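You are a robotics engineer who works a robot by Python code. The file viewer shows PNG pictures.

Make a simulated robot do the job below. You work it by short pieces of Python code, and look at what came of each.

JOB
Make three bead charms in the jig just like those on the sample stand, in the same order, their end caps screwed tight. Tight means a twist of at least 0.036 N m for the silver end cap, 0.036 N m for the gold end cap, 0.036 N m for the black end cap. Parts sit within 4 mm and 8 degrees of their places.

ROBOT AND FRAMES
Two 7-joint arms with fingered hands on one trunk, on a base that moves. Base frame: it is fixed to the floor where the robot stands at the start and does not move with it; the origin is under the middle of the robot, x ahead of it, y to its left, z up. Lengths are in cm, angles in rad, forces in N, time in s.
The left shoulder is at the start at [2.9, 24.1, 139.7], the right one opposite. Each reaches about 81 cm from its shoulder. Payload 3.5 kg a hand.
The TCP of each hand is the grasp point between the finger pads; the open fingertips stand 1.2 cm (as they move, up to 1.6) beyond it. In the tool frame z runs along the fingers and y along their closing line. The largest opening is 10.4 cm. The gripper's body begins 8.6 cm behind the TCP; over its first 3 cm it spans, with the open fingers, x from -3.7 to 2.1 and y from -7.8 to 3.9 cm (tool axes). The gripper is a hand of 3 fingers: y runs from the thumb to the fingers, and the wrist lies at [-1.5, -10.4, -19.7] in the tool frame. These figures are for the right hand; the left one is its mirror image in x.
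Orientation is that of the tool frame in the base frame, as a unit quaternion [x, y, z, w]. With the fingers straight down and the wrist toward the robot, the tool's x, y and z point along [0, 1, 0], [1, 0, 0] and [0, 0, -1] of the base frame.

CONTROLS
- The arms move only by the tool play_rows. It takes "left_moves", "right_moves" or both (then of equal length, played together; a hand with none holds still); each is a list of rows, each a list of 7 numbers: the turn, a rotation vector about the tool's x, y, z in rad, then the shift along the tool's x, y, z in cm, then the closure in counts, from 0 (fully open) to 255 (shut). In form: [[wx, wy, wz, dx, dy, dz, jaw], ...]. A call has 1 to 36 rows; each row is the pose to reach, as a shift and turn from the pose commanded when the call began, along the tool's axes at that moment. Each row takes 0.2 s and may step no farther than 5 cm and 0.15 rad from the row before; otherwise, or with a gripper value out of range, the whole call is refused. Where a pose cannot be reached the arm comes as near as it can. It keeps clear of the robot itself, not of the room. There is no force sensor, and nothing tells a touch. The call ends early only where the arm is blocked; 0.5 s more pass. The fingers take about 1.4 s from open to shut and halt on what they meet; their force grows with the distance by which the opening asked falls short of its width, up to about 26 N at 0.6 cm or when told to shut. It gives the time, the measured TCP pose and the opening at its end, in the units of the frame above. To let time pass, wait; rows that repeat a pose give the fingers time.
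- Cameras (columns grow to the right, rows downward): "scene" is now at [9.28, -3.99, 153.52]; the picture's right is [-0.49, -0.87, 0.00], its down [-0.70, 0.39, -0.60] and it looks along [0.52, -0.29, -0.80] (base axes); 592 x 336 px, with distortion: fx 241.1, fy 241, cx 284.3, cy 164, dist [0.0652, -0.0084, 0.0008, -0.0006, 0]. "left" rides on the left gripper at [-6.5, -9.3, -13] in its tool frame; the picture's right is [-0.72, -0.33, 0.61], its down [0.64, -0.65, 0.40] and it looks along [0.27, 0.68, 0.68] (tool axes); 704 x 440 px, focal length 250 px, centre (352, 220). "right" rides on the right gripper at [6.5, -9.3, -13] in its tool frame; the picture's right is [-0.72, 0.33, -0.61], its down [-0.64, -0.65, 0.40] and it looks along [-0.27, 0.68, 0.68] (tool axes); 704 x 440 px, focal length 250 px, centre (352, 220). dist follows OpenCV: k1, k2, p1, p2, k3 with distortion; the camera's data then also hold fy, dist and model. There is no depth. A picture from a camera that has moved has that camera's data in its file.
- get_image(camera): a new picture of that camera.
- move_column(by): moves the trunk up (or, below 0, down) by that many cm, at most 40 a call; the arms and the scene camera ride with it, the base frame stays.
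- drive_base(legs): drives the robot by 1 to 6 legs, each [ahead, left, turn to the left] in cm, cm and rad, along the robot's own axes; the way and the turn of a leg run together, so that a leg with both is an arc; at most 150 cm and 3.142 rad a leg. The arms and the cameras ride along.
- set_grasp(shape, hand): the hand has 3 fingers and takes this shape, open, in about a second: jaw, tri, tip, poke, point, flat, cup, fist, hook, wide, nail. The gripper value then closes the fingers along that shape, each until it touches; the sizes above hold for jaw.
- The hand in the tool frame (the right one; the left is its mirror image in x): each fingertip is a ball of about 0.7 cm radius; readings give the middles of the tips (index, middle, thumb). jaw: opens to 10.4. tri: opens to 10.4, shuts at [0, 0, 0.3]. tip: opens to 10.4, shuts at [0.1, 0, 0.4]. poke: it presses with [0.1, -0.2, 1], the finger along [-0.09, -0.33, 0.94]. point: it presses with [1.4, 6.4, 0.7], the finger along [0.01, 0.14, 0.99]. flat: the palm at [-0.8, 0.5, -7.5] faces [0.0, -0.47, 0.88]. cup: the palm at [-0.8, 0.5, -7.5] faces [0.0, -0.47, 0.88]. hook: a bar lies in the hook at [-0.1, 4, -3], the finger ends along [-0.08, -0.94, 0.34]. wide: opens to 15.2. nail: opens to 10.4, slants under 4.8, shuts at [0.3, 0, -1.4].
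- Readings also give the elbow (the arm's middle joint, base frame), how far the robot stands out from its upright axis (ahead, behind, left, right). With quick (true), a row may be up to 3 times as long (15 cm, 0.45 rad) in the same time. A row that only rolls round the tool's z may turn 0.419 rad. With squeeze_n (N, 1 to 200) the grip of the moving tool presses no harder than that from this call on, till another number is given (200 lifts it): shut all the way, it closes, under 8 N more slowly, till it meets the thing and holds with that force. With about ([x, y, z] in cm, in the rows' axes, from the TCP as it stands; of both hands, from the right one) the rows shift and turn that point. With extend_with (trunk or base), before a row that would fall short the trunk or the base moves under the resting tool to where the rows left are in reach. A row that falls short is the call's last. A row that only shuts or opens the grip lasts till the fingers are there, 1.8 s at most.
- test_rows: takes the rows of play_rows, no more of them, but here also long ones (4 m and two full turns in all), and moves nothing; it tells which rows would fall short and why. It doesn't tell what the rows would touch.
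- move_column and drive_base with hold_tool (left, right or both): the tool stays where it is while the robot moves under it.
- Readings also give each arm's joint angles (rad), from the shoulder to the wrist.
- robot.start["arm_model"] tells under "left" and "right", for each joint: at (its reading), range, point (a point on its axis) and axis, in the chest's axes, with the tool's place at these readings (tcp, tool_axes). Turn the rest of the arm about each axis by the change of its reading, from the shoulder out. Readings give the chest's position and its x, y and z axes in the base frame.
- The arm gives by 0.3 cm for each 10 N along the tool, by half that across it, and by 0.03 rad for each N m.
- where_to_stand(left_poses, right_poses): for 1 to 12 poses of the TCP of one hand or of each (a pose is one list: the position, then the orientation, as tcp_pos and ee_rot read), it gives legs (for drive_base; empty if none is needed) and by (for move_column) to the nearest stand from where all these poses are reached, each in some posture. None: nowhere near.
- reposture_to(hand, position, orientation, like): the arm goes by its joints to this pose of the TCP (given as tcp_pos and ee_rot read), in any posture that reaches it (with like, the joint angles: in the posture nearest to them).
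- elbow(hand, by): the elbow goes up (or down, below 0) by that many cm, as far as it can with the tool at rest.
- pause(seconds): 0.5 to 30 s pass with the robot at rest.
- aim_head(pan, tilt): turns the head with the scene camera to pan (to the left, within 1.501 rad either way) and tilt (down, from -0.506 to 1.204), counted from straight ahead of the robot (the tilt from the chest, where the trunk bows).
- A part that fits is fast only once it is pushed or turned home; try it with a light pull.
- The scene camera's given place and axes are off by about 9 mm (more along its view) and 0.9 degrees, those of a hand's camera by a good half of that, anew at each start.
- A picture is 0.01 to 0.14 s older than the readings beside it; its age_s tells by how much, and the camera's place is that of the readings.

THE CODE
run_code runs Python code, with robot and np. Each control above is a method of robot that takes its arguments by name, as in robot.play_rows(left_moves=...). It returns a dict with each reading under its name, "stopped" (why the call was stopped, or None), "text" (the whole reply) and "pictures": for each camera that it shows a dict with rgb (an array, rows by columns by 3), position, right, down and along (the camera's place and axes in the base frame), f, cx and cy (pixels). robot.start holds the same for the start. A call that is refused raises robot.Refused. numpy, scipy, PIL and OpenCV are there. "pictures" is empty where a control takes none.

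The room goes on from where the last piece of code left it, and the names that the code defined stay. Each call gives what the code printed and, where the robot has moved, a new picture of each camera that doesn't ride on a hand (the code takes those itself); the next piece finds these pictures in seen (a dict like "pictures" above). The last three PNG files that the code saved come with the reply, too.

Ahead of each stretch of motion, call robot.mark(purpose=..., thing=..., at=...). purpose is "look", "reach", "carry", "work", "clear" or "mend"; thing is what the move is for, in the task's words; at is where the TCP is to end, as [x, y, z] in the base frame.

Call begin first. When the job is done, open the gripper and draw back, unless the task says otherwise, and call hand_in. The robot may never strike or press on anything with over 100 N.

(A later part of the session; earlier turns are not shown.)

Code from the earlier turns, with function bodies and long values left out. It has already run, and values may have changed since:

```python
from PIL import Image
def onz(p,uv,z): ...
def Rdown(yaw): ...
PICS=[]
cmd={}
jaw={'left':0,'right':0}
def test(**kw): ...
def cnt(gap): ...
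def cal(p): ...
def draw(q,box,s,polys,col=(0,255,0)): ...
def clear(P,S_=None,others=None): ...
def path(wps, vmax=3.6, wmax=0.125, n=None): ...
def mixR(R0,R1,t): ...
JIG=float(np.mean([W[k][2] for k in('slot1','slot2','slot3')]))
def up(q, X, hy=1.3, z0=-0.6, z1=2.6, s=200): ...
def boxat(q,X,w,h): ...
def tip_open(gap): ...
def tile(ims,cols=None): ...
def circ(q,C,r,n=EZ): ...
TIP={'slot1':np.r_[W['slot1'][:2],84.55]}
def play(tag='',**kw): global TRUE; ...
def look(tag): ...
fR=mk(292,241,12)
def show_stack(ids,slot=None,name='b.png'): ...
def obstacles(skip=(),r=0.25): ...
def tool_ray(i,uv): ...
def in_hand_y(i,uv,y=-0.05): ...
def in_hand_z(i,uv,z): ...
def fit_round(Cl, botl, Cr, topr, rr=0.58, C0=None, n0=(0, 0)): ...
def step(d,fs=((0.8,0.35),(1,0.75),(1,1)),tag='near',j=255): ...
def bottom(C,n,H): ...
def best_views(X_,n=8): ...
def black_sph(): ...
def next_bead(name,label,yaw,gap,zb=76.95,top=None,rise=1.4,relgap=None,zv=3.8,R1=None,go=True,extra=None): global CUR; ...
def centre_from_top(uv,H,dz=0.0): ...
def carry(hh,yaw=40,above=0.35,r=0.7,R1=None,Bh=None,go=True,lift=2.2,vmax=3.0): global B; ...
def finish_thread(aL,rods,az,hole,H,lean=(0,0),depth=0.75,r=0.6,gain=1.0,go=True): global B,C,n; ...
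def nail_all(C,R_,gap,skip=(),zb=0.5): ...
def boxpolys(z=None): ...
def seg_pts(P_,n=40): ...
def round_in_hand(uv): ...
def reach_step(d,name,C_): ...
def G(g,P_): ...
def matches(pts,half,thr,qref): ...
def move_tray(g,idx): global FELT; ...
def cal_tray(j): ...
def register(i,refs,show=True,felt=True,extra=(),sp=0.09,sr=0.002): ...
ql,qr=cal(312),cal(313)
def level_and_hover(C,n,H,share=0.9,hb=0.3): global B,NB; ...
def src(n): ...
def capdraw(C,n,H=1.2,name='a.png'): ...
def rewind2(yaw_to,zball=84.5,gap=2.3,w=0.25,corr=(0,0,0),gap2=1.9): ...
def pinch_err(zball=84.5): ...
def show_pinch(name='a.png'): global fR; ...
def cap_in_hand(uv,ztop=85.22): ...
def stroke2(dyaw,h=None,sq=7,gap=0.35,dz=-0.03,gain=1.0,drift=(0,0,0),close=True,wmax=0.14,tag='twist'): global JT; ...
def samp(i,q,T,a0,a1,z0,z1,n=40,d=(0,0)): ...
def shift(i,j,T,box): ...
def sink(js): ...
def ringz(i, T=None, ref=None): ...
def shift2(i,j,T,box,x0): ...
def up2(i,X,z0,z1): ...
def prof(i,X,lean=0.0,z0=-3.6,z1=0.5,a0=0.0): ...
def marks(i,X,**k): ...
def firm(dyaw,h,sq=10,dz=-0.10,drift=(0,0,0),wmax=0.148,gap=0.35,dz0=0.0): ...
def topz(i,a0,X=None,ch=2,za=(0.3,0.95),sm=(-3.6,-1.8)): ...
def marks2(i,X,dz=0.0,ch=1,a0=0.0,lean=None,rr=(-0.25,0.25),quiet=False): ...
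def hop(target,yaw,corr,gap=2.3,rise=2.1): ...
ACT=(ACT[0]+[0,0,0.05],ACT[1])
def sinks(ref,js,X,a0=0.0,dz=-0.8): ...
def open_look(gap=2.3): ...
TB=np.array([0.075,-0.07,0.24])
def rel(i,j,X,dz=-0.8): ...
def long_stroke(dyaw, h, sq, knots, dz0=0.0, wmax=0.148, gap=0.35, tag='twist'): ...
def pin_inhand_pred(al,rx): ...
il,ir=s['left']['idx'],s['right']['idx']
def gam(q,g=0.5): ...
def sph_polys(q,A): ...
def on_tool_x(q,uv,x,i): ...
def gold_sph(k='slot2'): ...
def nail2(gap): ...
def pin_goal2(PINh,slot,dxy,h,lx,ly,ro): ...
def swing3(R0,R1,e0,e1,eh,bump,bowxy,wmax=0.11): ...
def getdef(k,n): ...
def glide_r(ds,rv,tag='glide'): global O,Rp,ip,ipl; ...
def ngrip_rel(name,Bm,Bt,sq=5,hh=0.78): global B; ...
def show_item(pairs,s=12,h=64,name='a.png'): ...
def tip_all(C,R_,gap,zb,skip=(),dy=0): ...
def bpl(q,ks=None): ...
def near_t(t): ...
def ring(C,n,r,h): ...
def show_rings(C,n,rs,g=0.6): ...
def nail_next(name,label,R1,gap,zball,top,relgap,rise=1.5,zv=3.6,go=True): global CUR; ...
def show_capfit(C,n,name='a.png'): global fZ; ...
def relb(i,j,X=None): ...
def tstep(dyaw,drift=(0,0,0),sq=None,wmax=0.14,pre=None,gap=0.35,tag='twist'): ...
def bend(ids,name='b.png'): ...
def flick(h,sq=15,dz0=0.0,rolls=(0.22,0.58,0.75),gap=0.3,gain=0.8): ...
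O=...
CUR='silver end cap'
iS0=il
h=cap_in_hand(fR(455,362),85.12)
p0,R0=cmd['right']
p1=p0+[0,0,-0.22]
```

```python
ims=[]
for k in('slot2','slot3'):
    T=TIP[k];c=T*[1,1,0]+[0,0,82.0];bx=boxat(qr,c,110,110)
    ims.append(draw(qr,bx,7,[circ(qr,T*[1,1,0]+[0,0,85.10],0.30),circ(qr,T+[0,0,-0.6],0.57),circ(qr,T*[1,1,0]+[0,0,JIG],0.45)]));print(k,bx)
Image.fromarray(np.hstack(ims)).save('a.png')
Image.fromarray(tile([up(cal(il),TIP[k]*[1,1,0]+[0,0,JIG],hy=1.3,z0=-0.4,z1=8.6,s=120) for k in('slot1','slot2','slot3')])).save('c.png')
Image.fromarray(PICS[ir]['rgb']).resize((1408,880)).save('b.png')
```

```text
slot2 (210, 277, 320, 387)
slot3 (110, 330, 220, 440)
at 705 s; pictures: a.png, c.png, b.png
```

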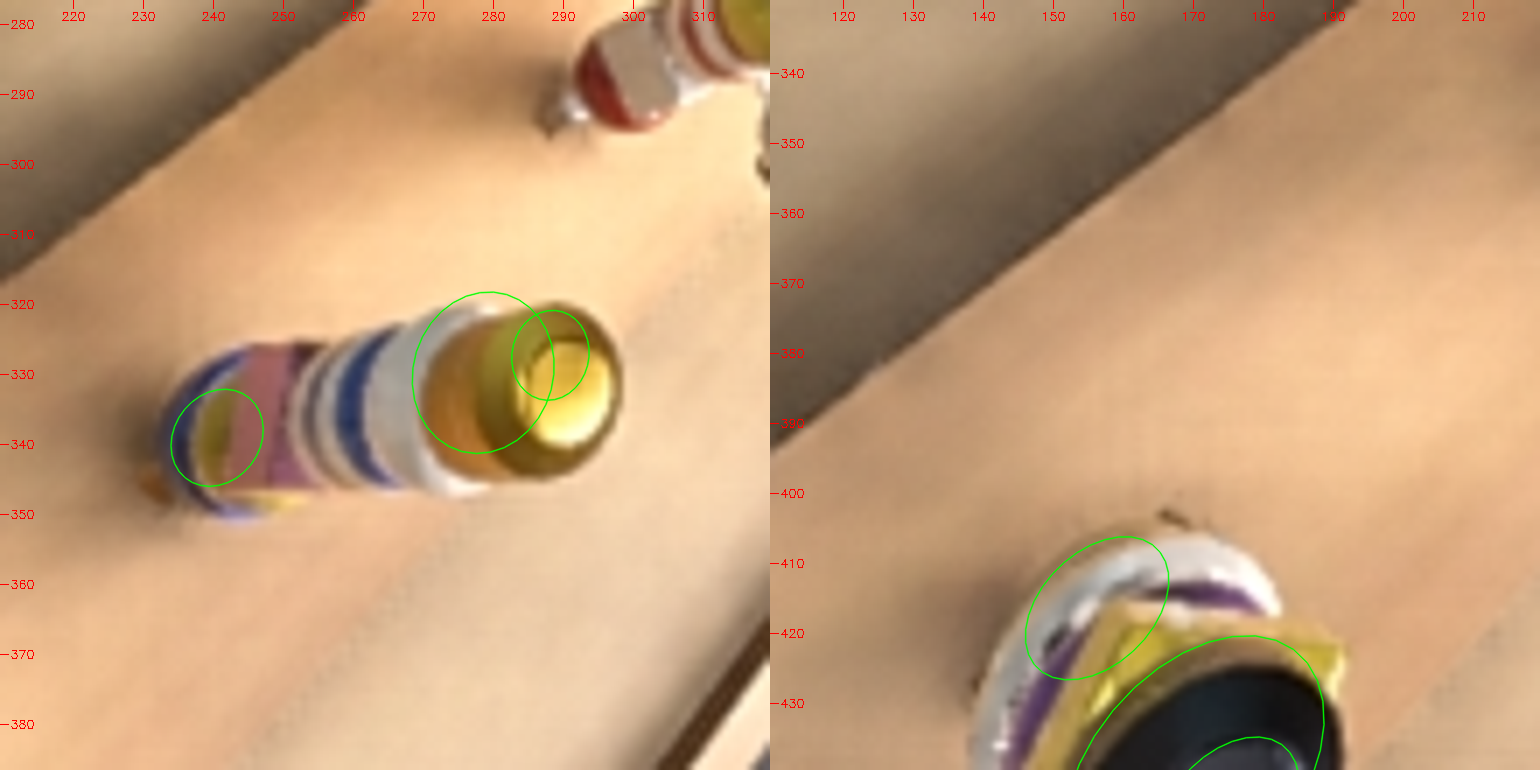

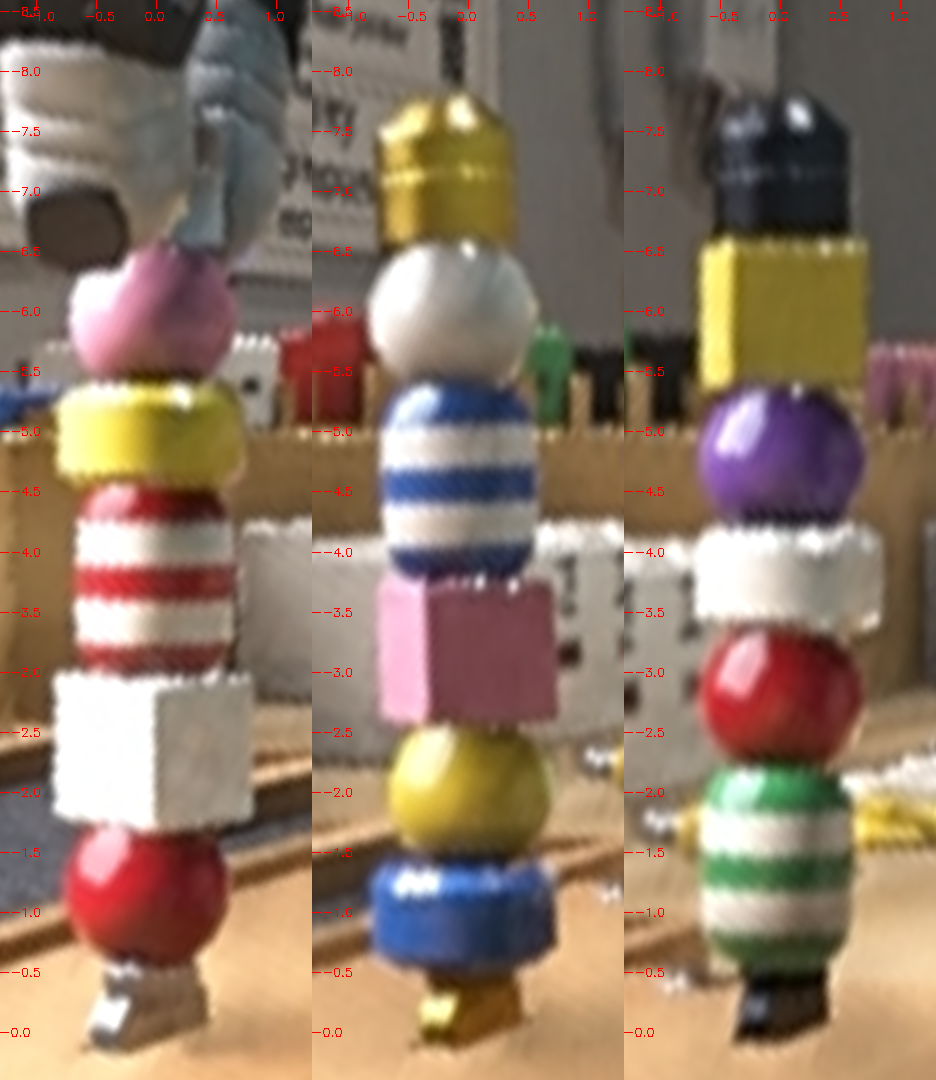

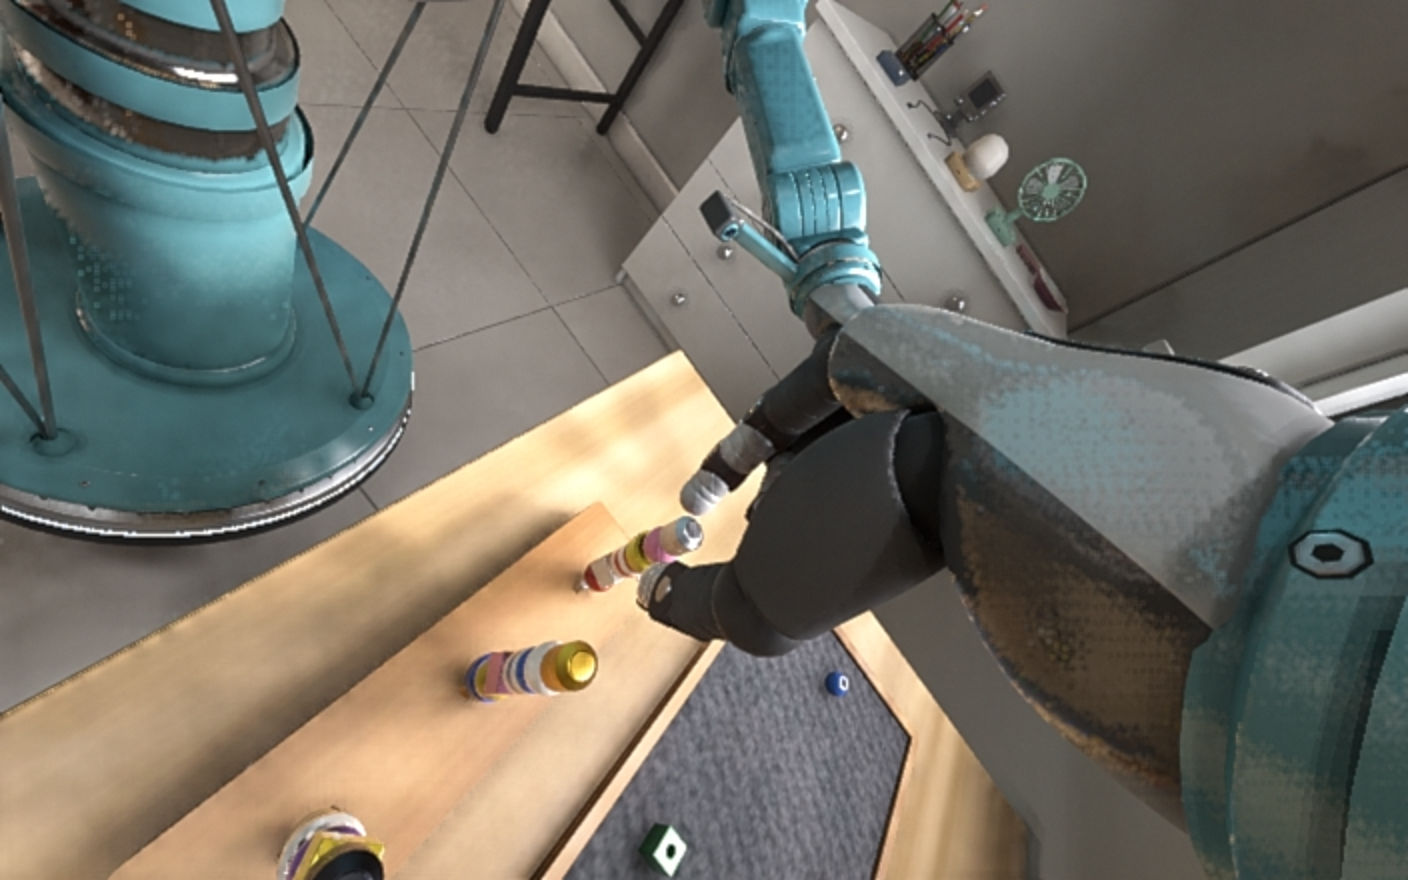

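```python
print('gold top rel axis',(onz(qr,(290.3,332.7),85.10)-TIP['slot2'])[:2].round(2))
pL,RL=cmd['left'];print(pL,RL)
p0,R0=cmd['right'];j=jaw['right']
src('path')
R1=Rdown(70)
w=[(p0,R0,j),(p0+[0,0,3.0],R0,j),(p0+[0,-2,8],mixR(R0,R1,0.25),j*0.6),(p0+[-1,-17,17],R1,0)]
PR=[(p0+[0,0,0.9],R0,j)]+path([(p0+[0,0,0.9],R0,j)]+w[1:],vmax=3.0,wmax=0.12)
n=len(PR);print(n)
PL=[]
for i in range(n):
    s=(i+1)/n;s=s*s*(3-2*s)
    PL.append((pL+np.array([-9*s**1.5,10*s**1.5,15*min(1,s*1.0)**0.8]),RL,jaw['left']*(1-np.clip((s-0.2)/0.7,0,1))))
r_=test(right=PR,left=PL)
for a,b in zip(PR,PL): print(a[0].round(1),round(a[2]),b[0].round(1),round(b[2]))
print(clear(PR,S_=tip_open(2.4),others=O))
```

```text
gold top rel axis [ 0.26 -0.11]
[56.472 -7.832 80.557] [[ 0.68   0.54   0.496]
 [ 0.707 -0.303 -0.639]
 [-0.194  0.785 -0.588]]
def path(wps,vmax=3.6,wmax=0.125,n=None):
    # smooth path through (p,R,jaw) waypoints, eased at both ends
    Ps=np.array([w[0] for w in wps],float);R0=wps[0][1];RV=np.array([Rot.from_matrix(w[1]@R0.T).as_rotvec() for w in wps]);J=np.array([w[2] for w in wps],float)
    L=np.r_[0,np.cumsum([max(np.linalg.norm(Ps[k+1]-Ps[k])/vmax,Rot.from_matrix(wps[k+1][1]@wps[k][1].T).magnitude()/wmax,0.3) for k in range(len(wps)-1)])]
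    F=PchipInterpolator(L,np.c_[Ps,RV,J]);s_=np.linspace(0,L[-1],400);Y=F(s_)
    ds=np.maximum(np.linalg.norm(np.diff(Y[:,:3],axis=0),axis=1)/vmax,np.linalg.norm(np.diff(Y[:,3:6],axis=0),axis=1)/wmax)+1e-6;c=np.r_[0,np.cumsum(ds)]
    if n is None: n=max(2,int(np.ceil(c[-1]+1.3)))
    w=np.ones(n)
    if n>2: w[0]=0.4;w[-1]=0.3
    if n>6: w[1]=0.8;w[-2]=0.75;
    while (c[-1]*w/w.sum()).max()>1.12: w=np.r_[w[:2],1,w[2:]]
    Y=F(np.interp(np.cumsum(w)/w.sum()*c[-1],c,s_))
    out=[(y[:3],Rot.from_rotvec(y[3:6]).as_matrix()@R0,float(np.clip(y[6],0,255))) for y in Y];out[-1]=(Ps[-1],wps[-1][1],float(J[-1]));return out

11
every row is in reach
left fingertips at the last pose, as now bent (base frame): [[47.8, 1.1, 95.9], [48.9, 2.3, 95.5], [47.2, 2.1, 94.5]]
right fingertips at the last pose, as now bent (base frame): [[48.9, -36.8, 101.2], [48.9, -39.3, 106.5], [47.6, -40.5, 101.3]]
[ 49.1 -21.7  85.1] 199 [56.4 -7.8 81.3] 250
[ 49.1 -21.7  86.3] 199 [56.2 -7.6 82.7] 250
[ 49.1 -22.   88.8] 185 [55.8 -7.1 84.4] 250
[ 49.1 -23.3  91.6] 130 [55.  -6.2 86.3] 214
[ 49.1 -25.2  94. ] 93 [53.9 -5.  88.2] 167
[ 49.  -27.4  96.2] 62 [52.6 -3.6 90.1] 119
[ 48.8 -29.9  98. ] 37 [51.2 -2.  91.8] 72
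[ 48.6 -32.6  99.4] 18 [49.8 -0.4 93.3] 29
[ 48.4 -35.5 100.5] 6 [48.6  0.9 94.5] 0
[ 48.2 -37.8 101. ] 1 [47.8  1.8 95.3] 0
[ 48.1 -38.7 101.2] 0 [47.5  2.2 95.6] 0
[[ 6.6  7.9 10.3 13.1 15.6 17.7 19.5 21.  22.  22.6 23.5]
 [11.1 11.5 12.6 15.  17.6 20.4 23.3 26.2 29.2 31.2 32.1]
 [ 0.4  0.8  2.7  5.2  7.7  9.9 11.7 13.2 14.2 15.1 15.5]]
at 705 s; pictures: scene
```

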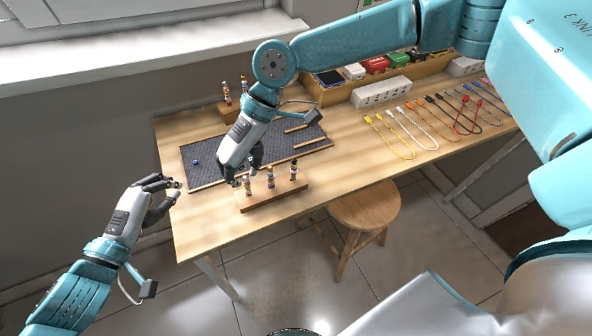

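```python
robot.mark(purpose='clear',thing='bead charms',at=[float(v) for v in PR[-1][0]])
r=play('back',right=PR,left=PL)
print(r['stopped'] if r else None)
S=robot.get_image(camera='scene')['pictures']['scene'];Lc=robot.get_image(camera='left')['pictures']['left'];Rc=robot.get_image(camera='right')['pictures']['right']
Image.fromarray(S['rgb'][55:225,165:345]).resize((1260,1190),Image.BICUBIC).save('a.png')
Image.fromarray(Lc['rgb']).resize((1408,880),Image.BICUBIC).save('b.png')
Image.fromarray(Rc['rgb']).resize((1408,880),Image.BICUBIC).save('c.png')
```

```text
back left t 707.9 pos [47.61  2.15 95.38] err [ 0.138 -0.018 -0.177] roterr [-0.003  0.001 -0.   ] gap 9.66 q [0.117, 1.063, -0.41, 2.449, -0.131, -0.194, 1.203]
back right t 707.9 pos [ 48.17 -38.56 101.55] err [0.063 0.144 0.352] roterr [ 0.004 -0.003 -0.001] gap 9.1 q [2.283, 1.337, -1.888, 1.97, 2.131, -1.164, -0.651]
None
at 710 s; pictures: scene, a.png, b.png, c.png
```

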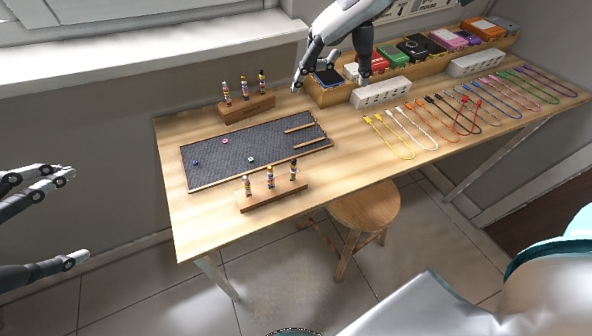

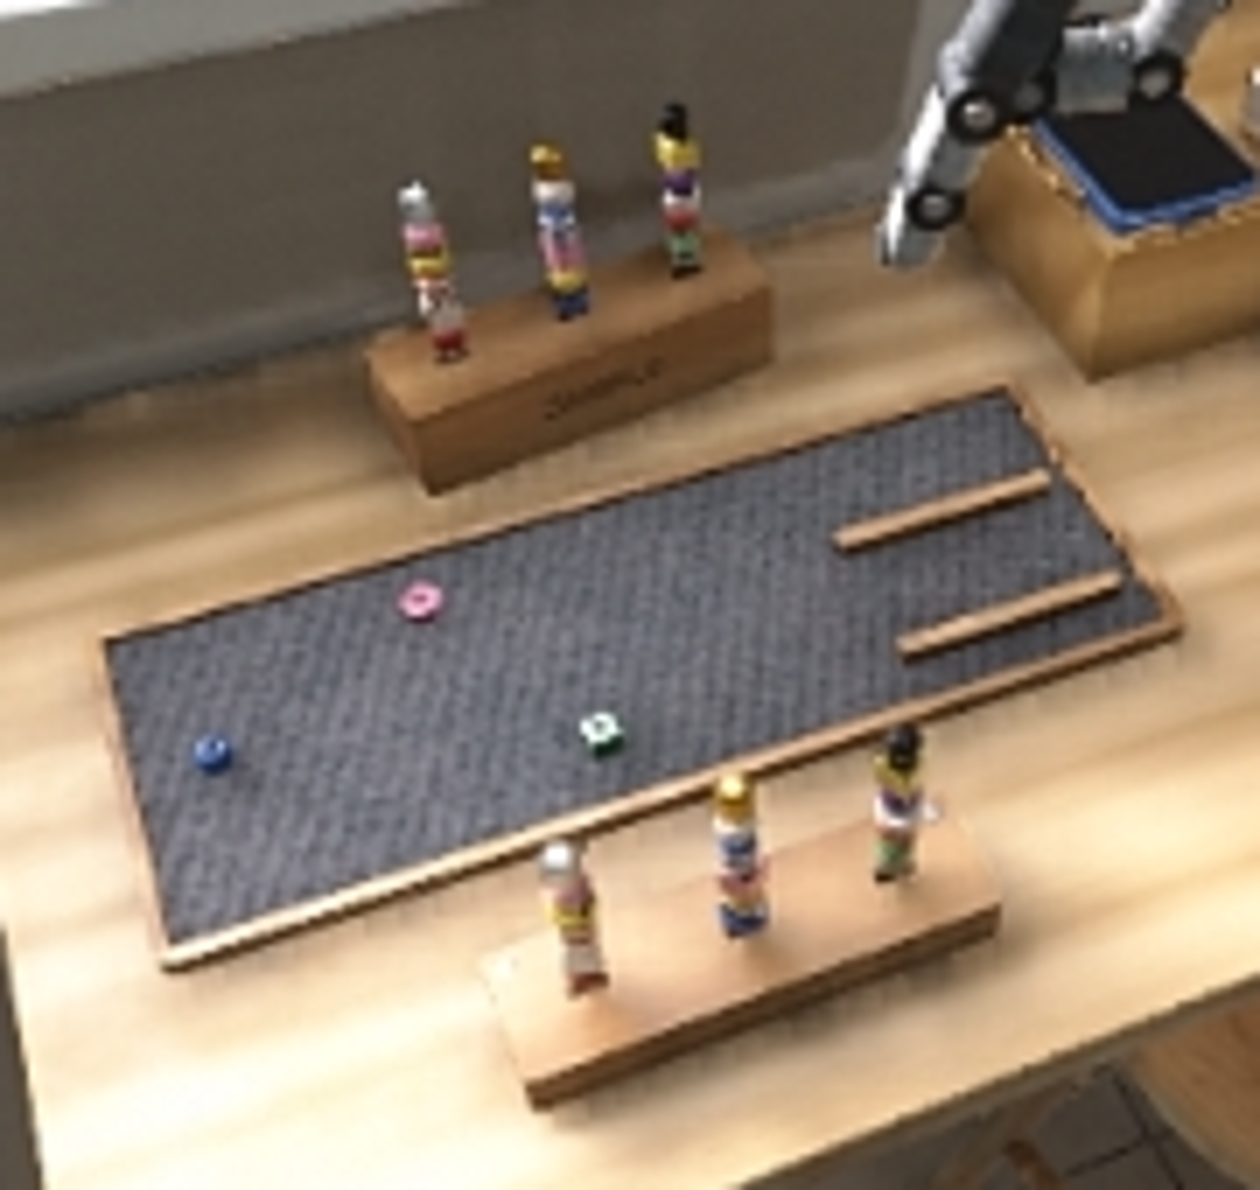

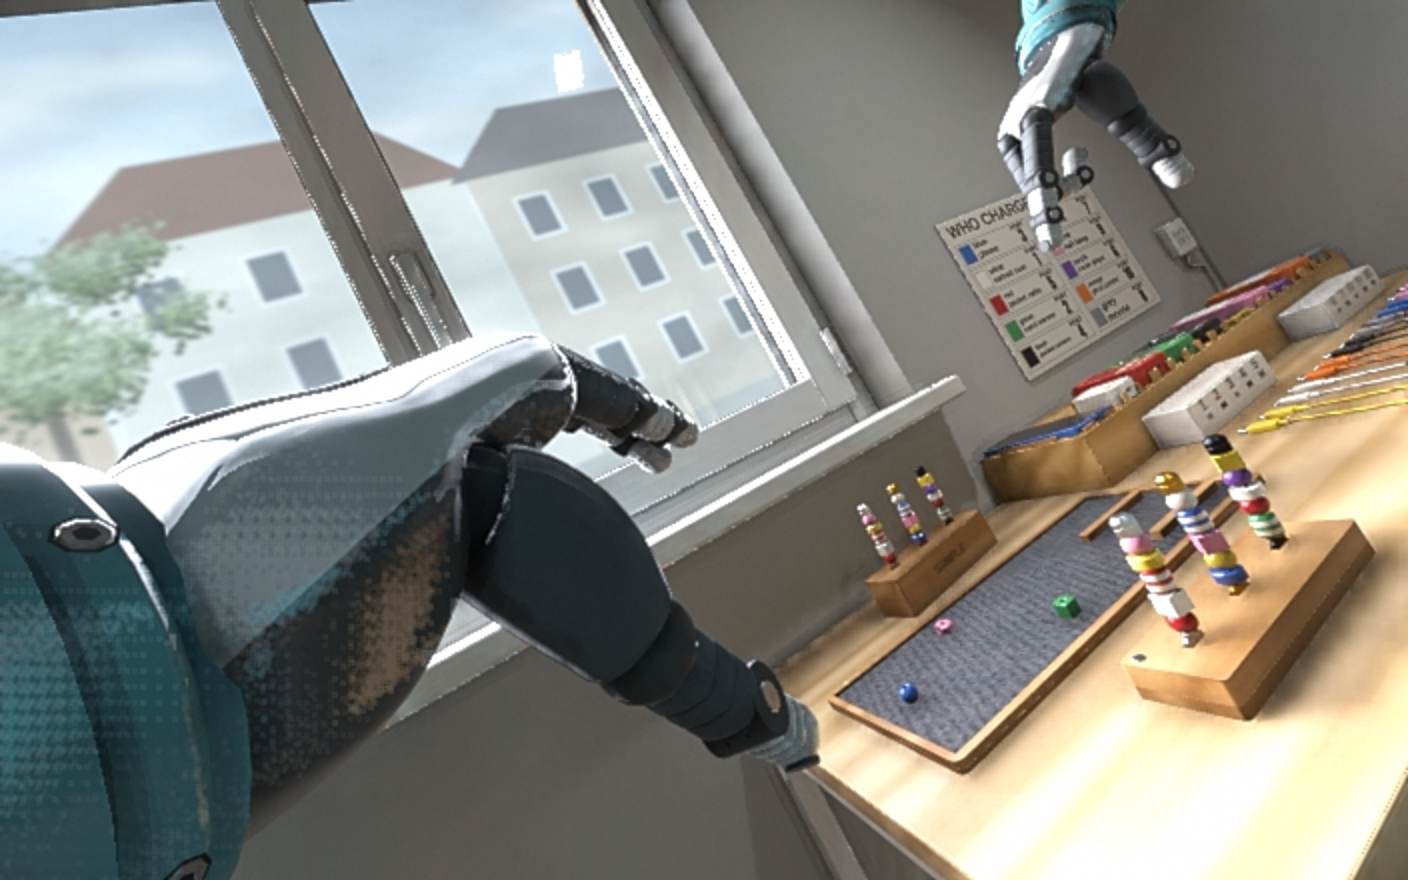

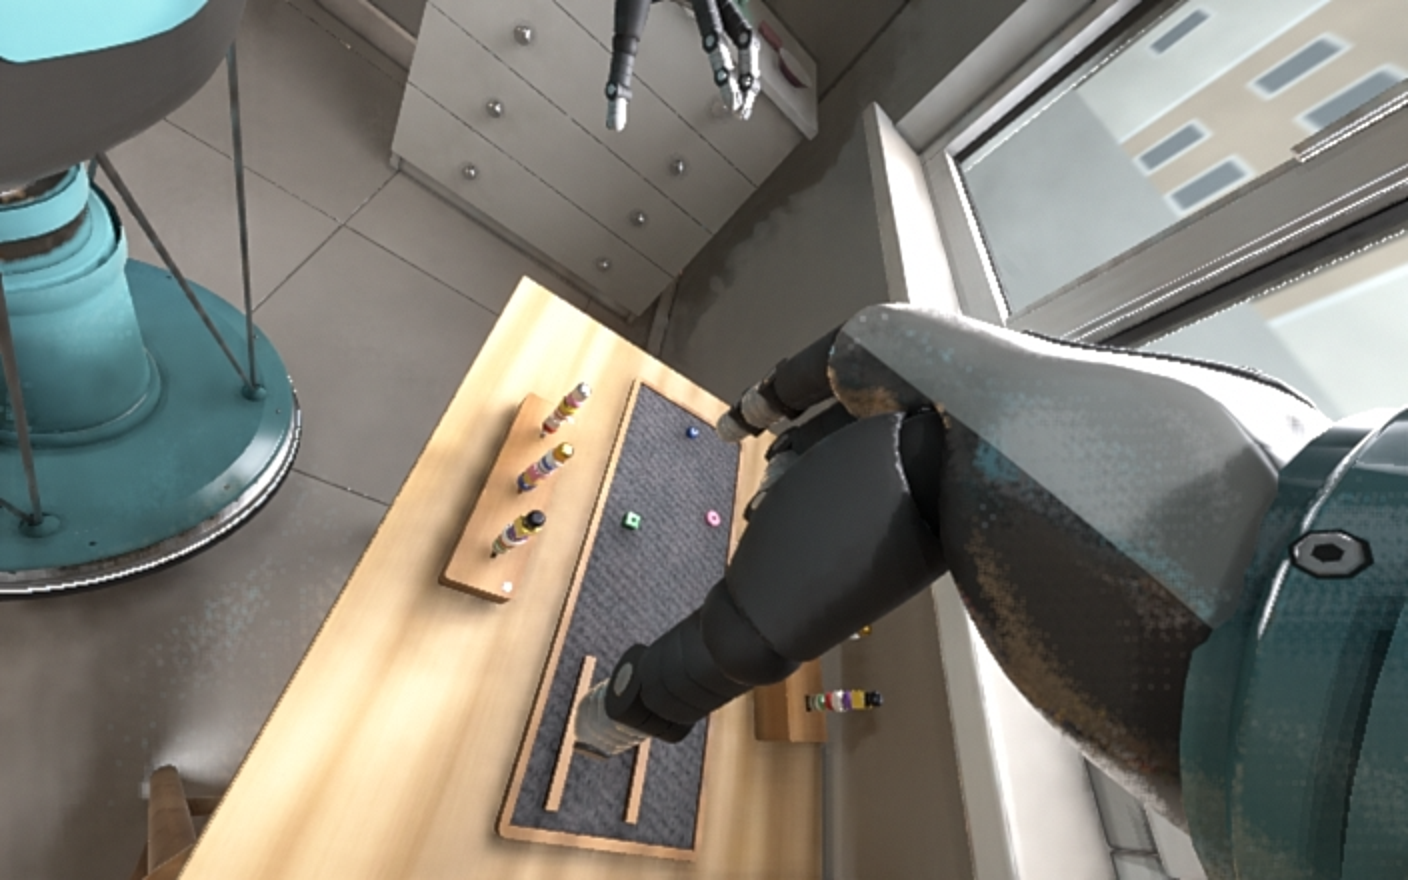

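```python
A=np.mean([robot.get_image(camera='left')['pictures']['left']['rgb'].astype(float) for _ in range(4)],0).astype(np.uint8)
a=Image.fromarray(A[222:302,415:495]).resize((900,900),Image.LANCZOS).rotate(-27,Image.BICUBIC)
b=Image.fromarray(A[205:335,540:670]).resize((900,900),Image.LANCZOS).rotate(-32,Image.BICUBIC)
Image.fromarray(np.hstack([np.array(a),np.array(b)])).save('a.png')
s0=robot.start['pictures']['scene']['rgb']
Image.fromarray(np.vstack([np.array(Image.fromarray(s0).resize((1480,840),Image.BICUBIC)),np.array(Image.fromarray(S['rgb']).resize((1480,840),Image.BICUBIC))])).save('b.png')
```

```text
at 713 s; pictures: a.png, b.png
```

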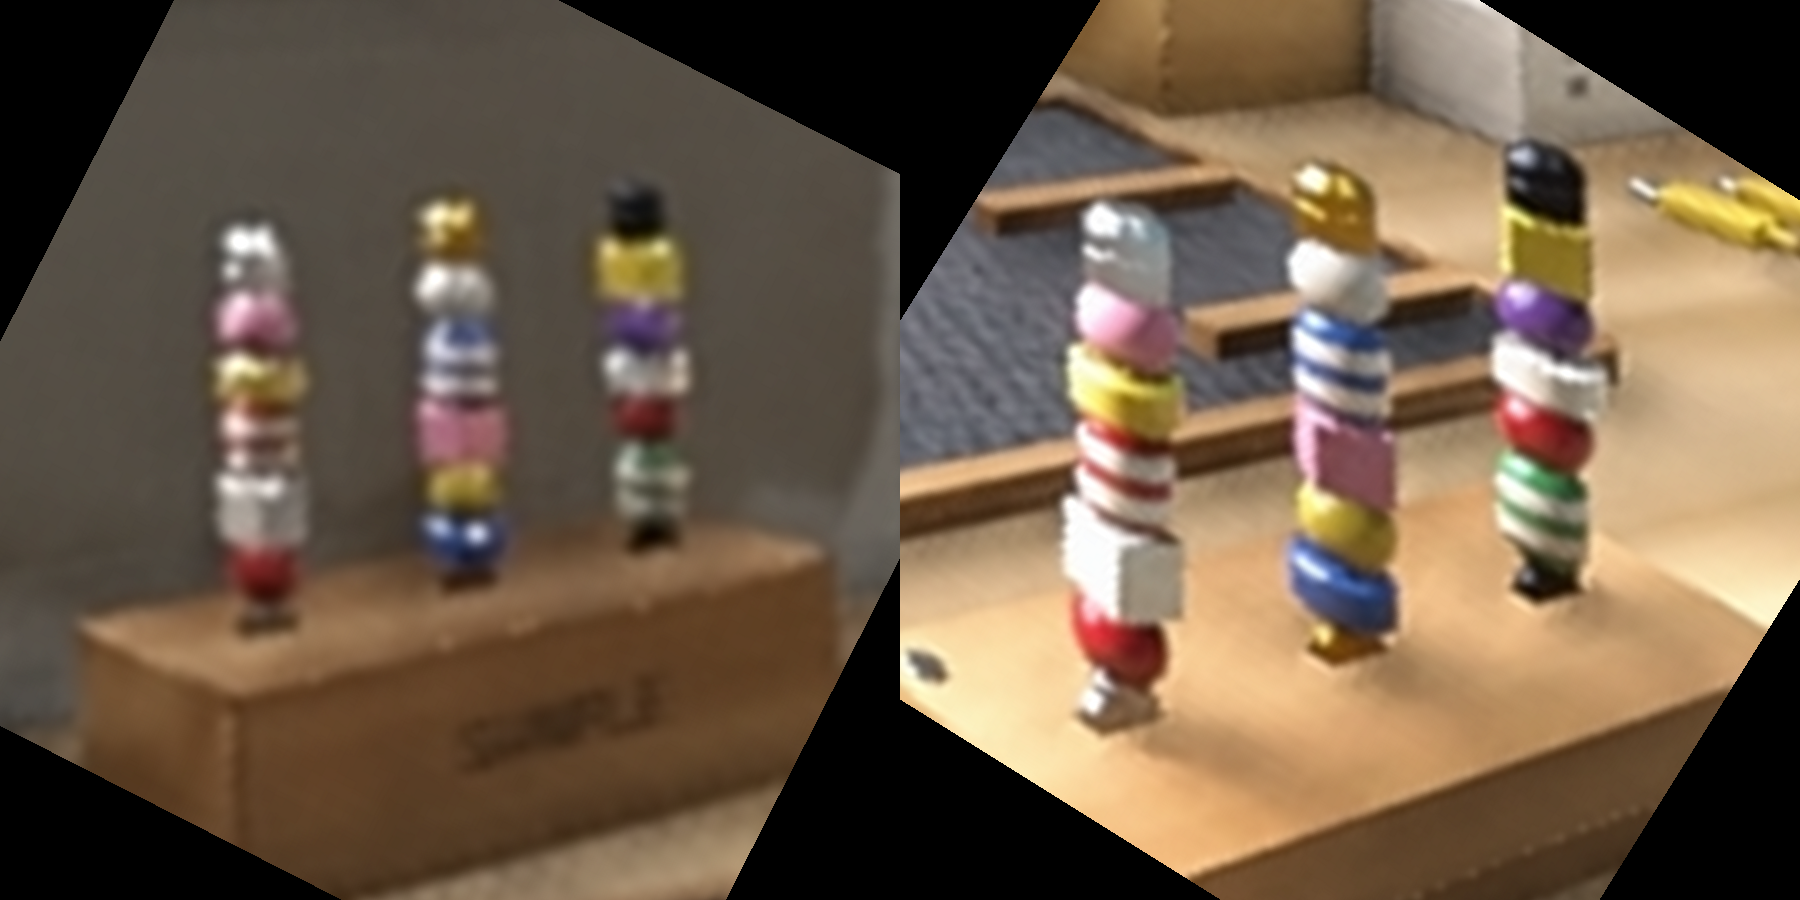

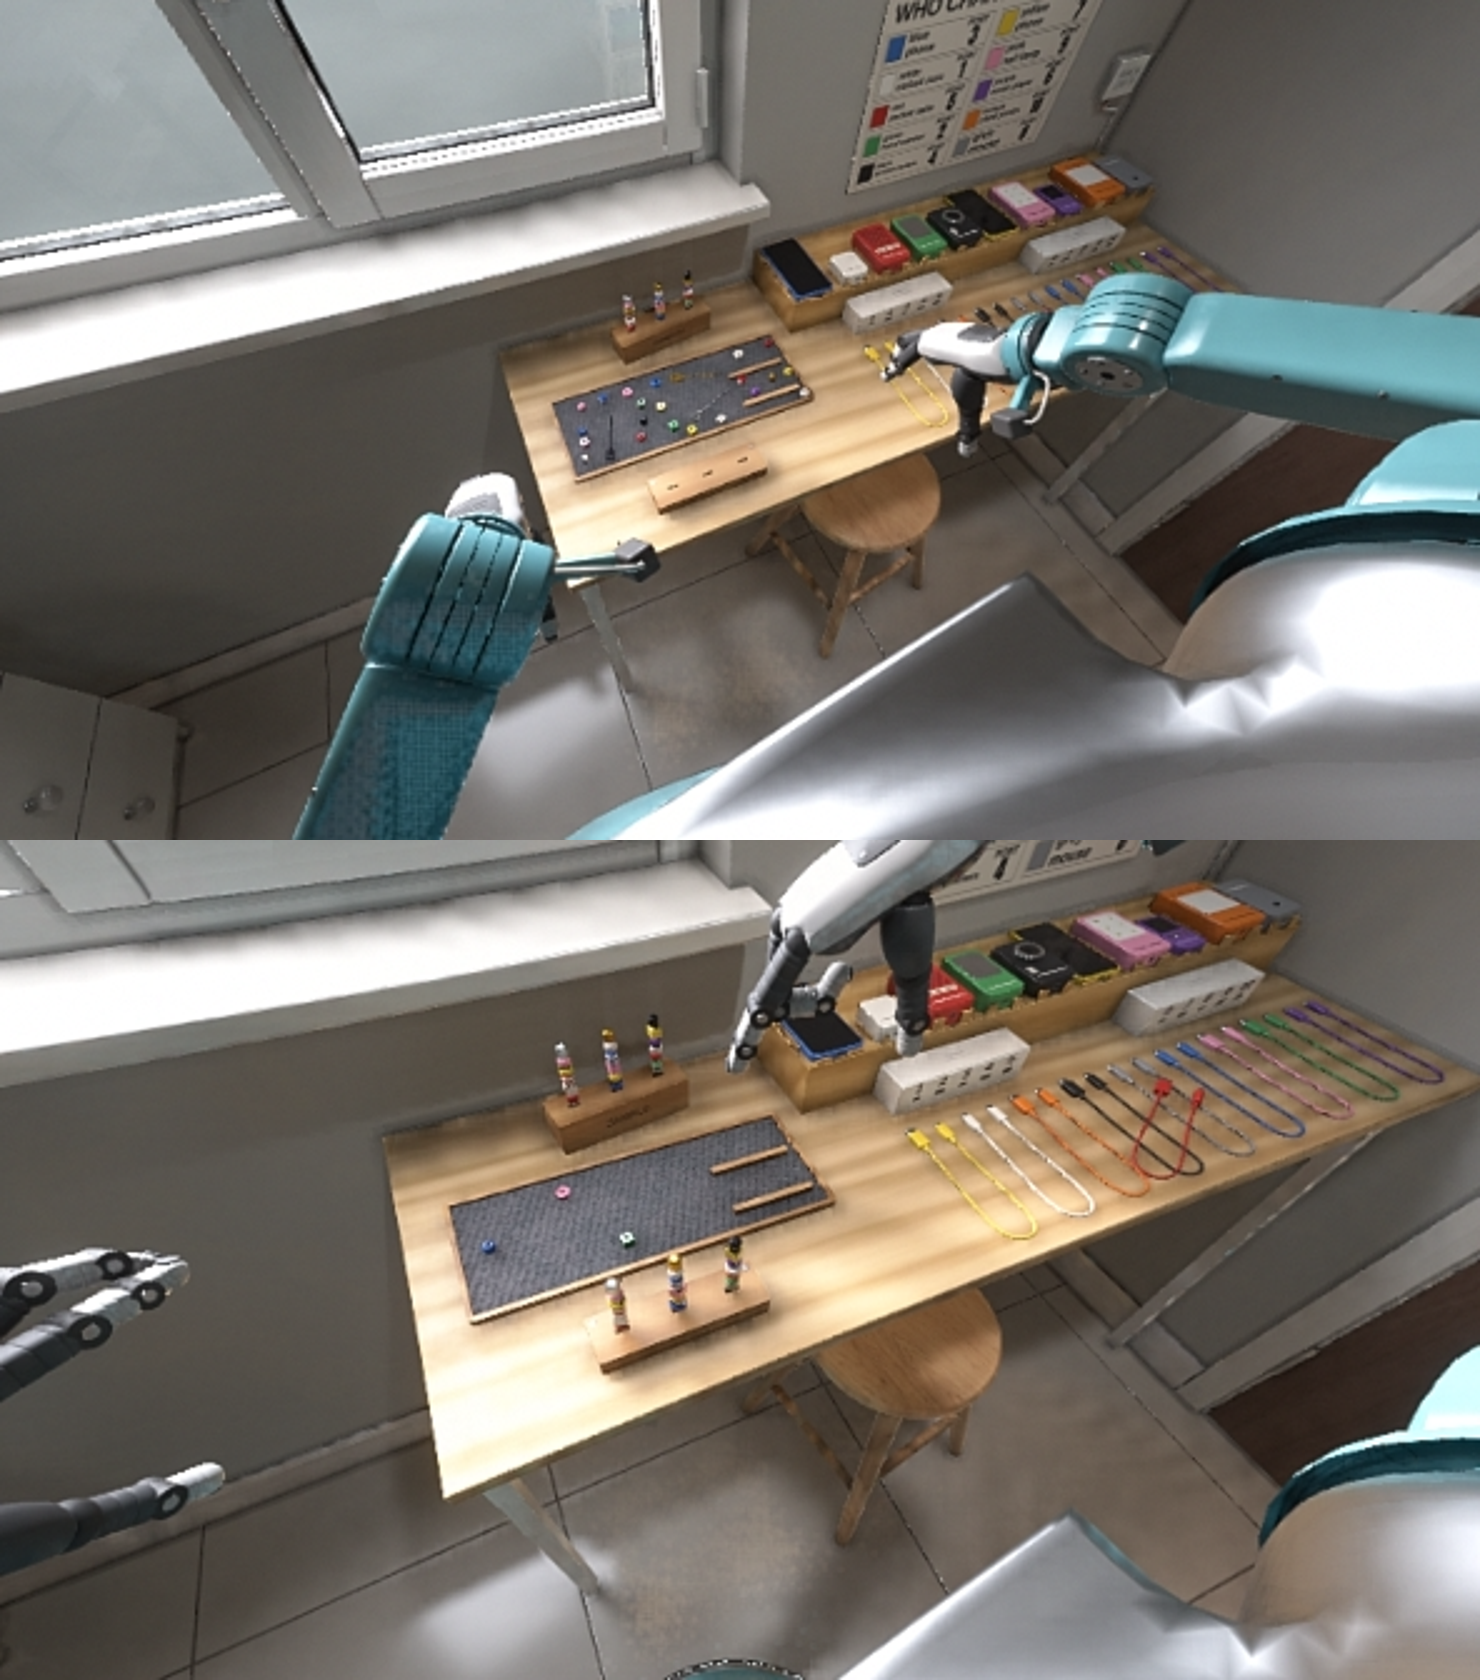

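```python
print(type(PICS),len(PICS))
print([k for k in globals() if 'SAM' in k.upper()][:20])
def prj(pc,X):
    d=np.array(X)-np.array(pc['position']);z=d@np.array(pc['along'])
    return np.array([pc['cx']+pc['f']*(d@np.array(pc['right']))/z,pc['cy']+pc['f']*(d@np.array(pc['down']))/z]),z
# triangulate sample gold charm blue bead from the final left and scene pictures
def ray(pc,uv):
    d=np.array(pc['along'])+(uv[0]-pc['cx'])/pc['f']*np.array(pc['right'])+(uv[1]-pc['cy'])/pc['f']*np.array(pc['down']);return np.array(pc['position']),d/np.linalg.norm(d)
def tri_(rs):
    A_=sum(np.eye(3)-np.outer(d,d) for o,d in rs);b_=sum((np.eye(3)-np.outer(d,d))@o for o,d in rs);return np.linalg.solve(A_,b_)
XB=tri_([ray(Lc,(459,268.5)),ray(S,(246,98))]);print(XB)
c=[]
for i in range(len(PICS)):
    pc=PICS[i]
    if pc['rgb'].shape[1]!=704: continue
    uv,z=prj(pc,XB)
    if z>0 and 30<uv[0]<674 and 30<uv[1]<410: c.append((z,i,uv))
c.sort(key=lambda t:t[0]);print([(round(z,1),i,uv.round().tolist()) for z,i,uv in c[:25]])
```

```text
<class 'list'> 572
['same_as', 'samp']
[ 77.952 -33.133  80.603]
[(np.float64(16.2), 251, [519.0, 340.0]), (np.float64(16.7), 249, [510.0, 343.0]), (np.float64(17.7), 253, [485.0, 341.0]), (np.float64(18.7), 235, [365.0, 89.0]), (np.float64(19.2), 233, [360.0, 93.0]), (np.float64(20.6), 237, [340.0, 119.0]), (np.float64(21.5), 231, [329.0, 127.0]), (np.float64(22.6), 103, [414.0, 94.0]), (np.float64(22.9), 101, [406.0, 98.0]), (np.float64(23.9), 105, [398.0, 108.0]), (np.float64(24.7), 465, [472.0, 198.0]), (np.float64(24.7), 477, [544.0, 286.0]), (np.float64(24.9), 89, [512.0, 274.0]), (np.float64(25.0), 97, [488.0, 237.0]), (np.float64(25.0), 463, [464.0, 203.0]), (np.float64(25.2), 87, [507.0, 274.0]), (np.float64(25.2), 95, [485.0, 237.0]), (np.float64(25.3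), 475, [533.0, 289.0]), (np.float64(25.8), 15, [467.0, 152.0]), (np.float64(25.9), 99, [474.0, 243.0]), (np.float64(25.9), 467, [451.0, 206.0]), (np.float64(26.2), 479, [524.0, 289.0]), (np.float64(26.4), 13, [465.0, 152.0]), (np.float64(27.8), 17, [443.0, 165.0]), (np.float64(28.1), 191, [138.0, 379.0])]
at 713 s; pictures: none, as the robot has not moved
```

```python
ims=[]
for i in (251,235,237,103,465,477,89,97,15,13):
    pc=PICS[i];uv,z=prj(pc,XB+[0,0,2.0]);hw=int(250*4.5/z)
    im=Image.fromarray(pc['rgb']).crop((int(uv[0])-hw,int(uv[1])-hw,int(uv[0])+hw,int(uv[1])+hw)).resize((390,390),Image.LANCZOS)
    ims.append(np.array(im))
Image.fromarray(tile(ims,5)).save('a.png')
ims=[np.array(Image.fromarray(robot.start['pictures'][k]['rgb']).resize((950,594))) for k in robot.start['pictures']]
ims+= [np.array(Image.fromarray(PICS[i]['rgb']).resize((950,594))) for i in (1,3,5)]
Image.fromarray(tile(ims[:6],2)).save('b.png')
```

```text
at 713 s; pictures: a.png, b.png
```

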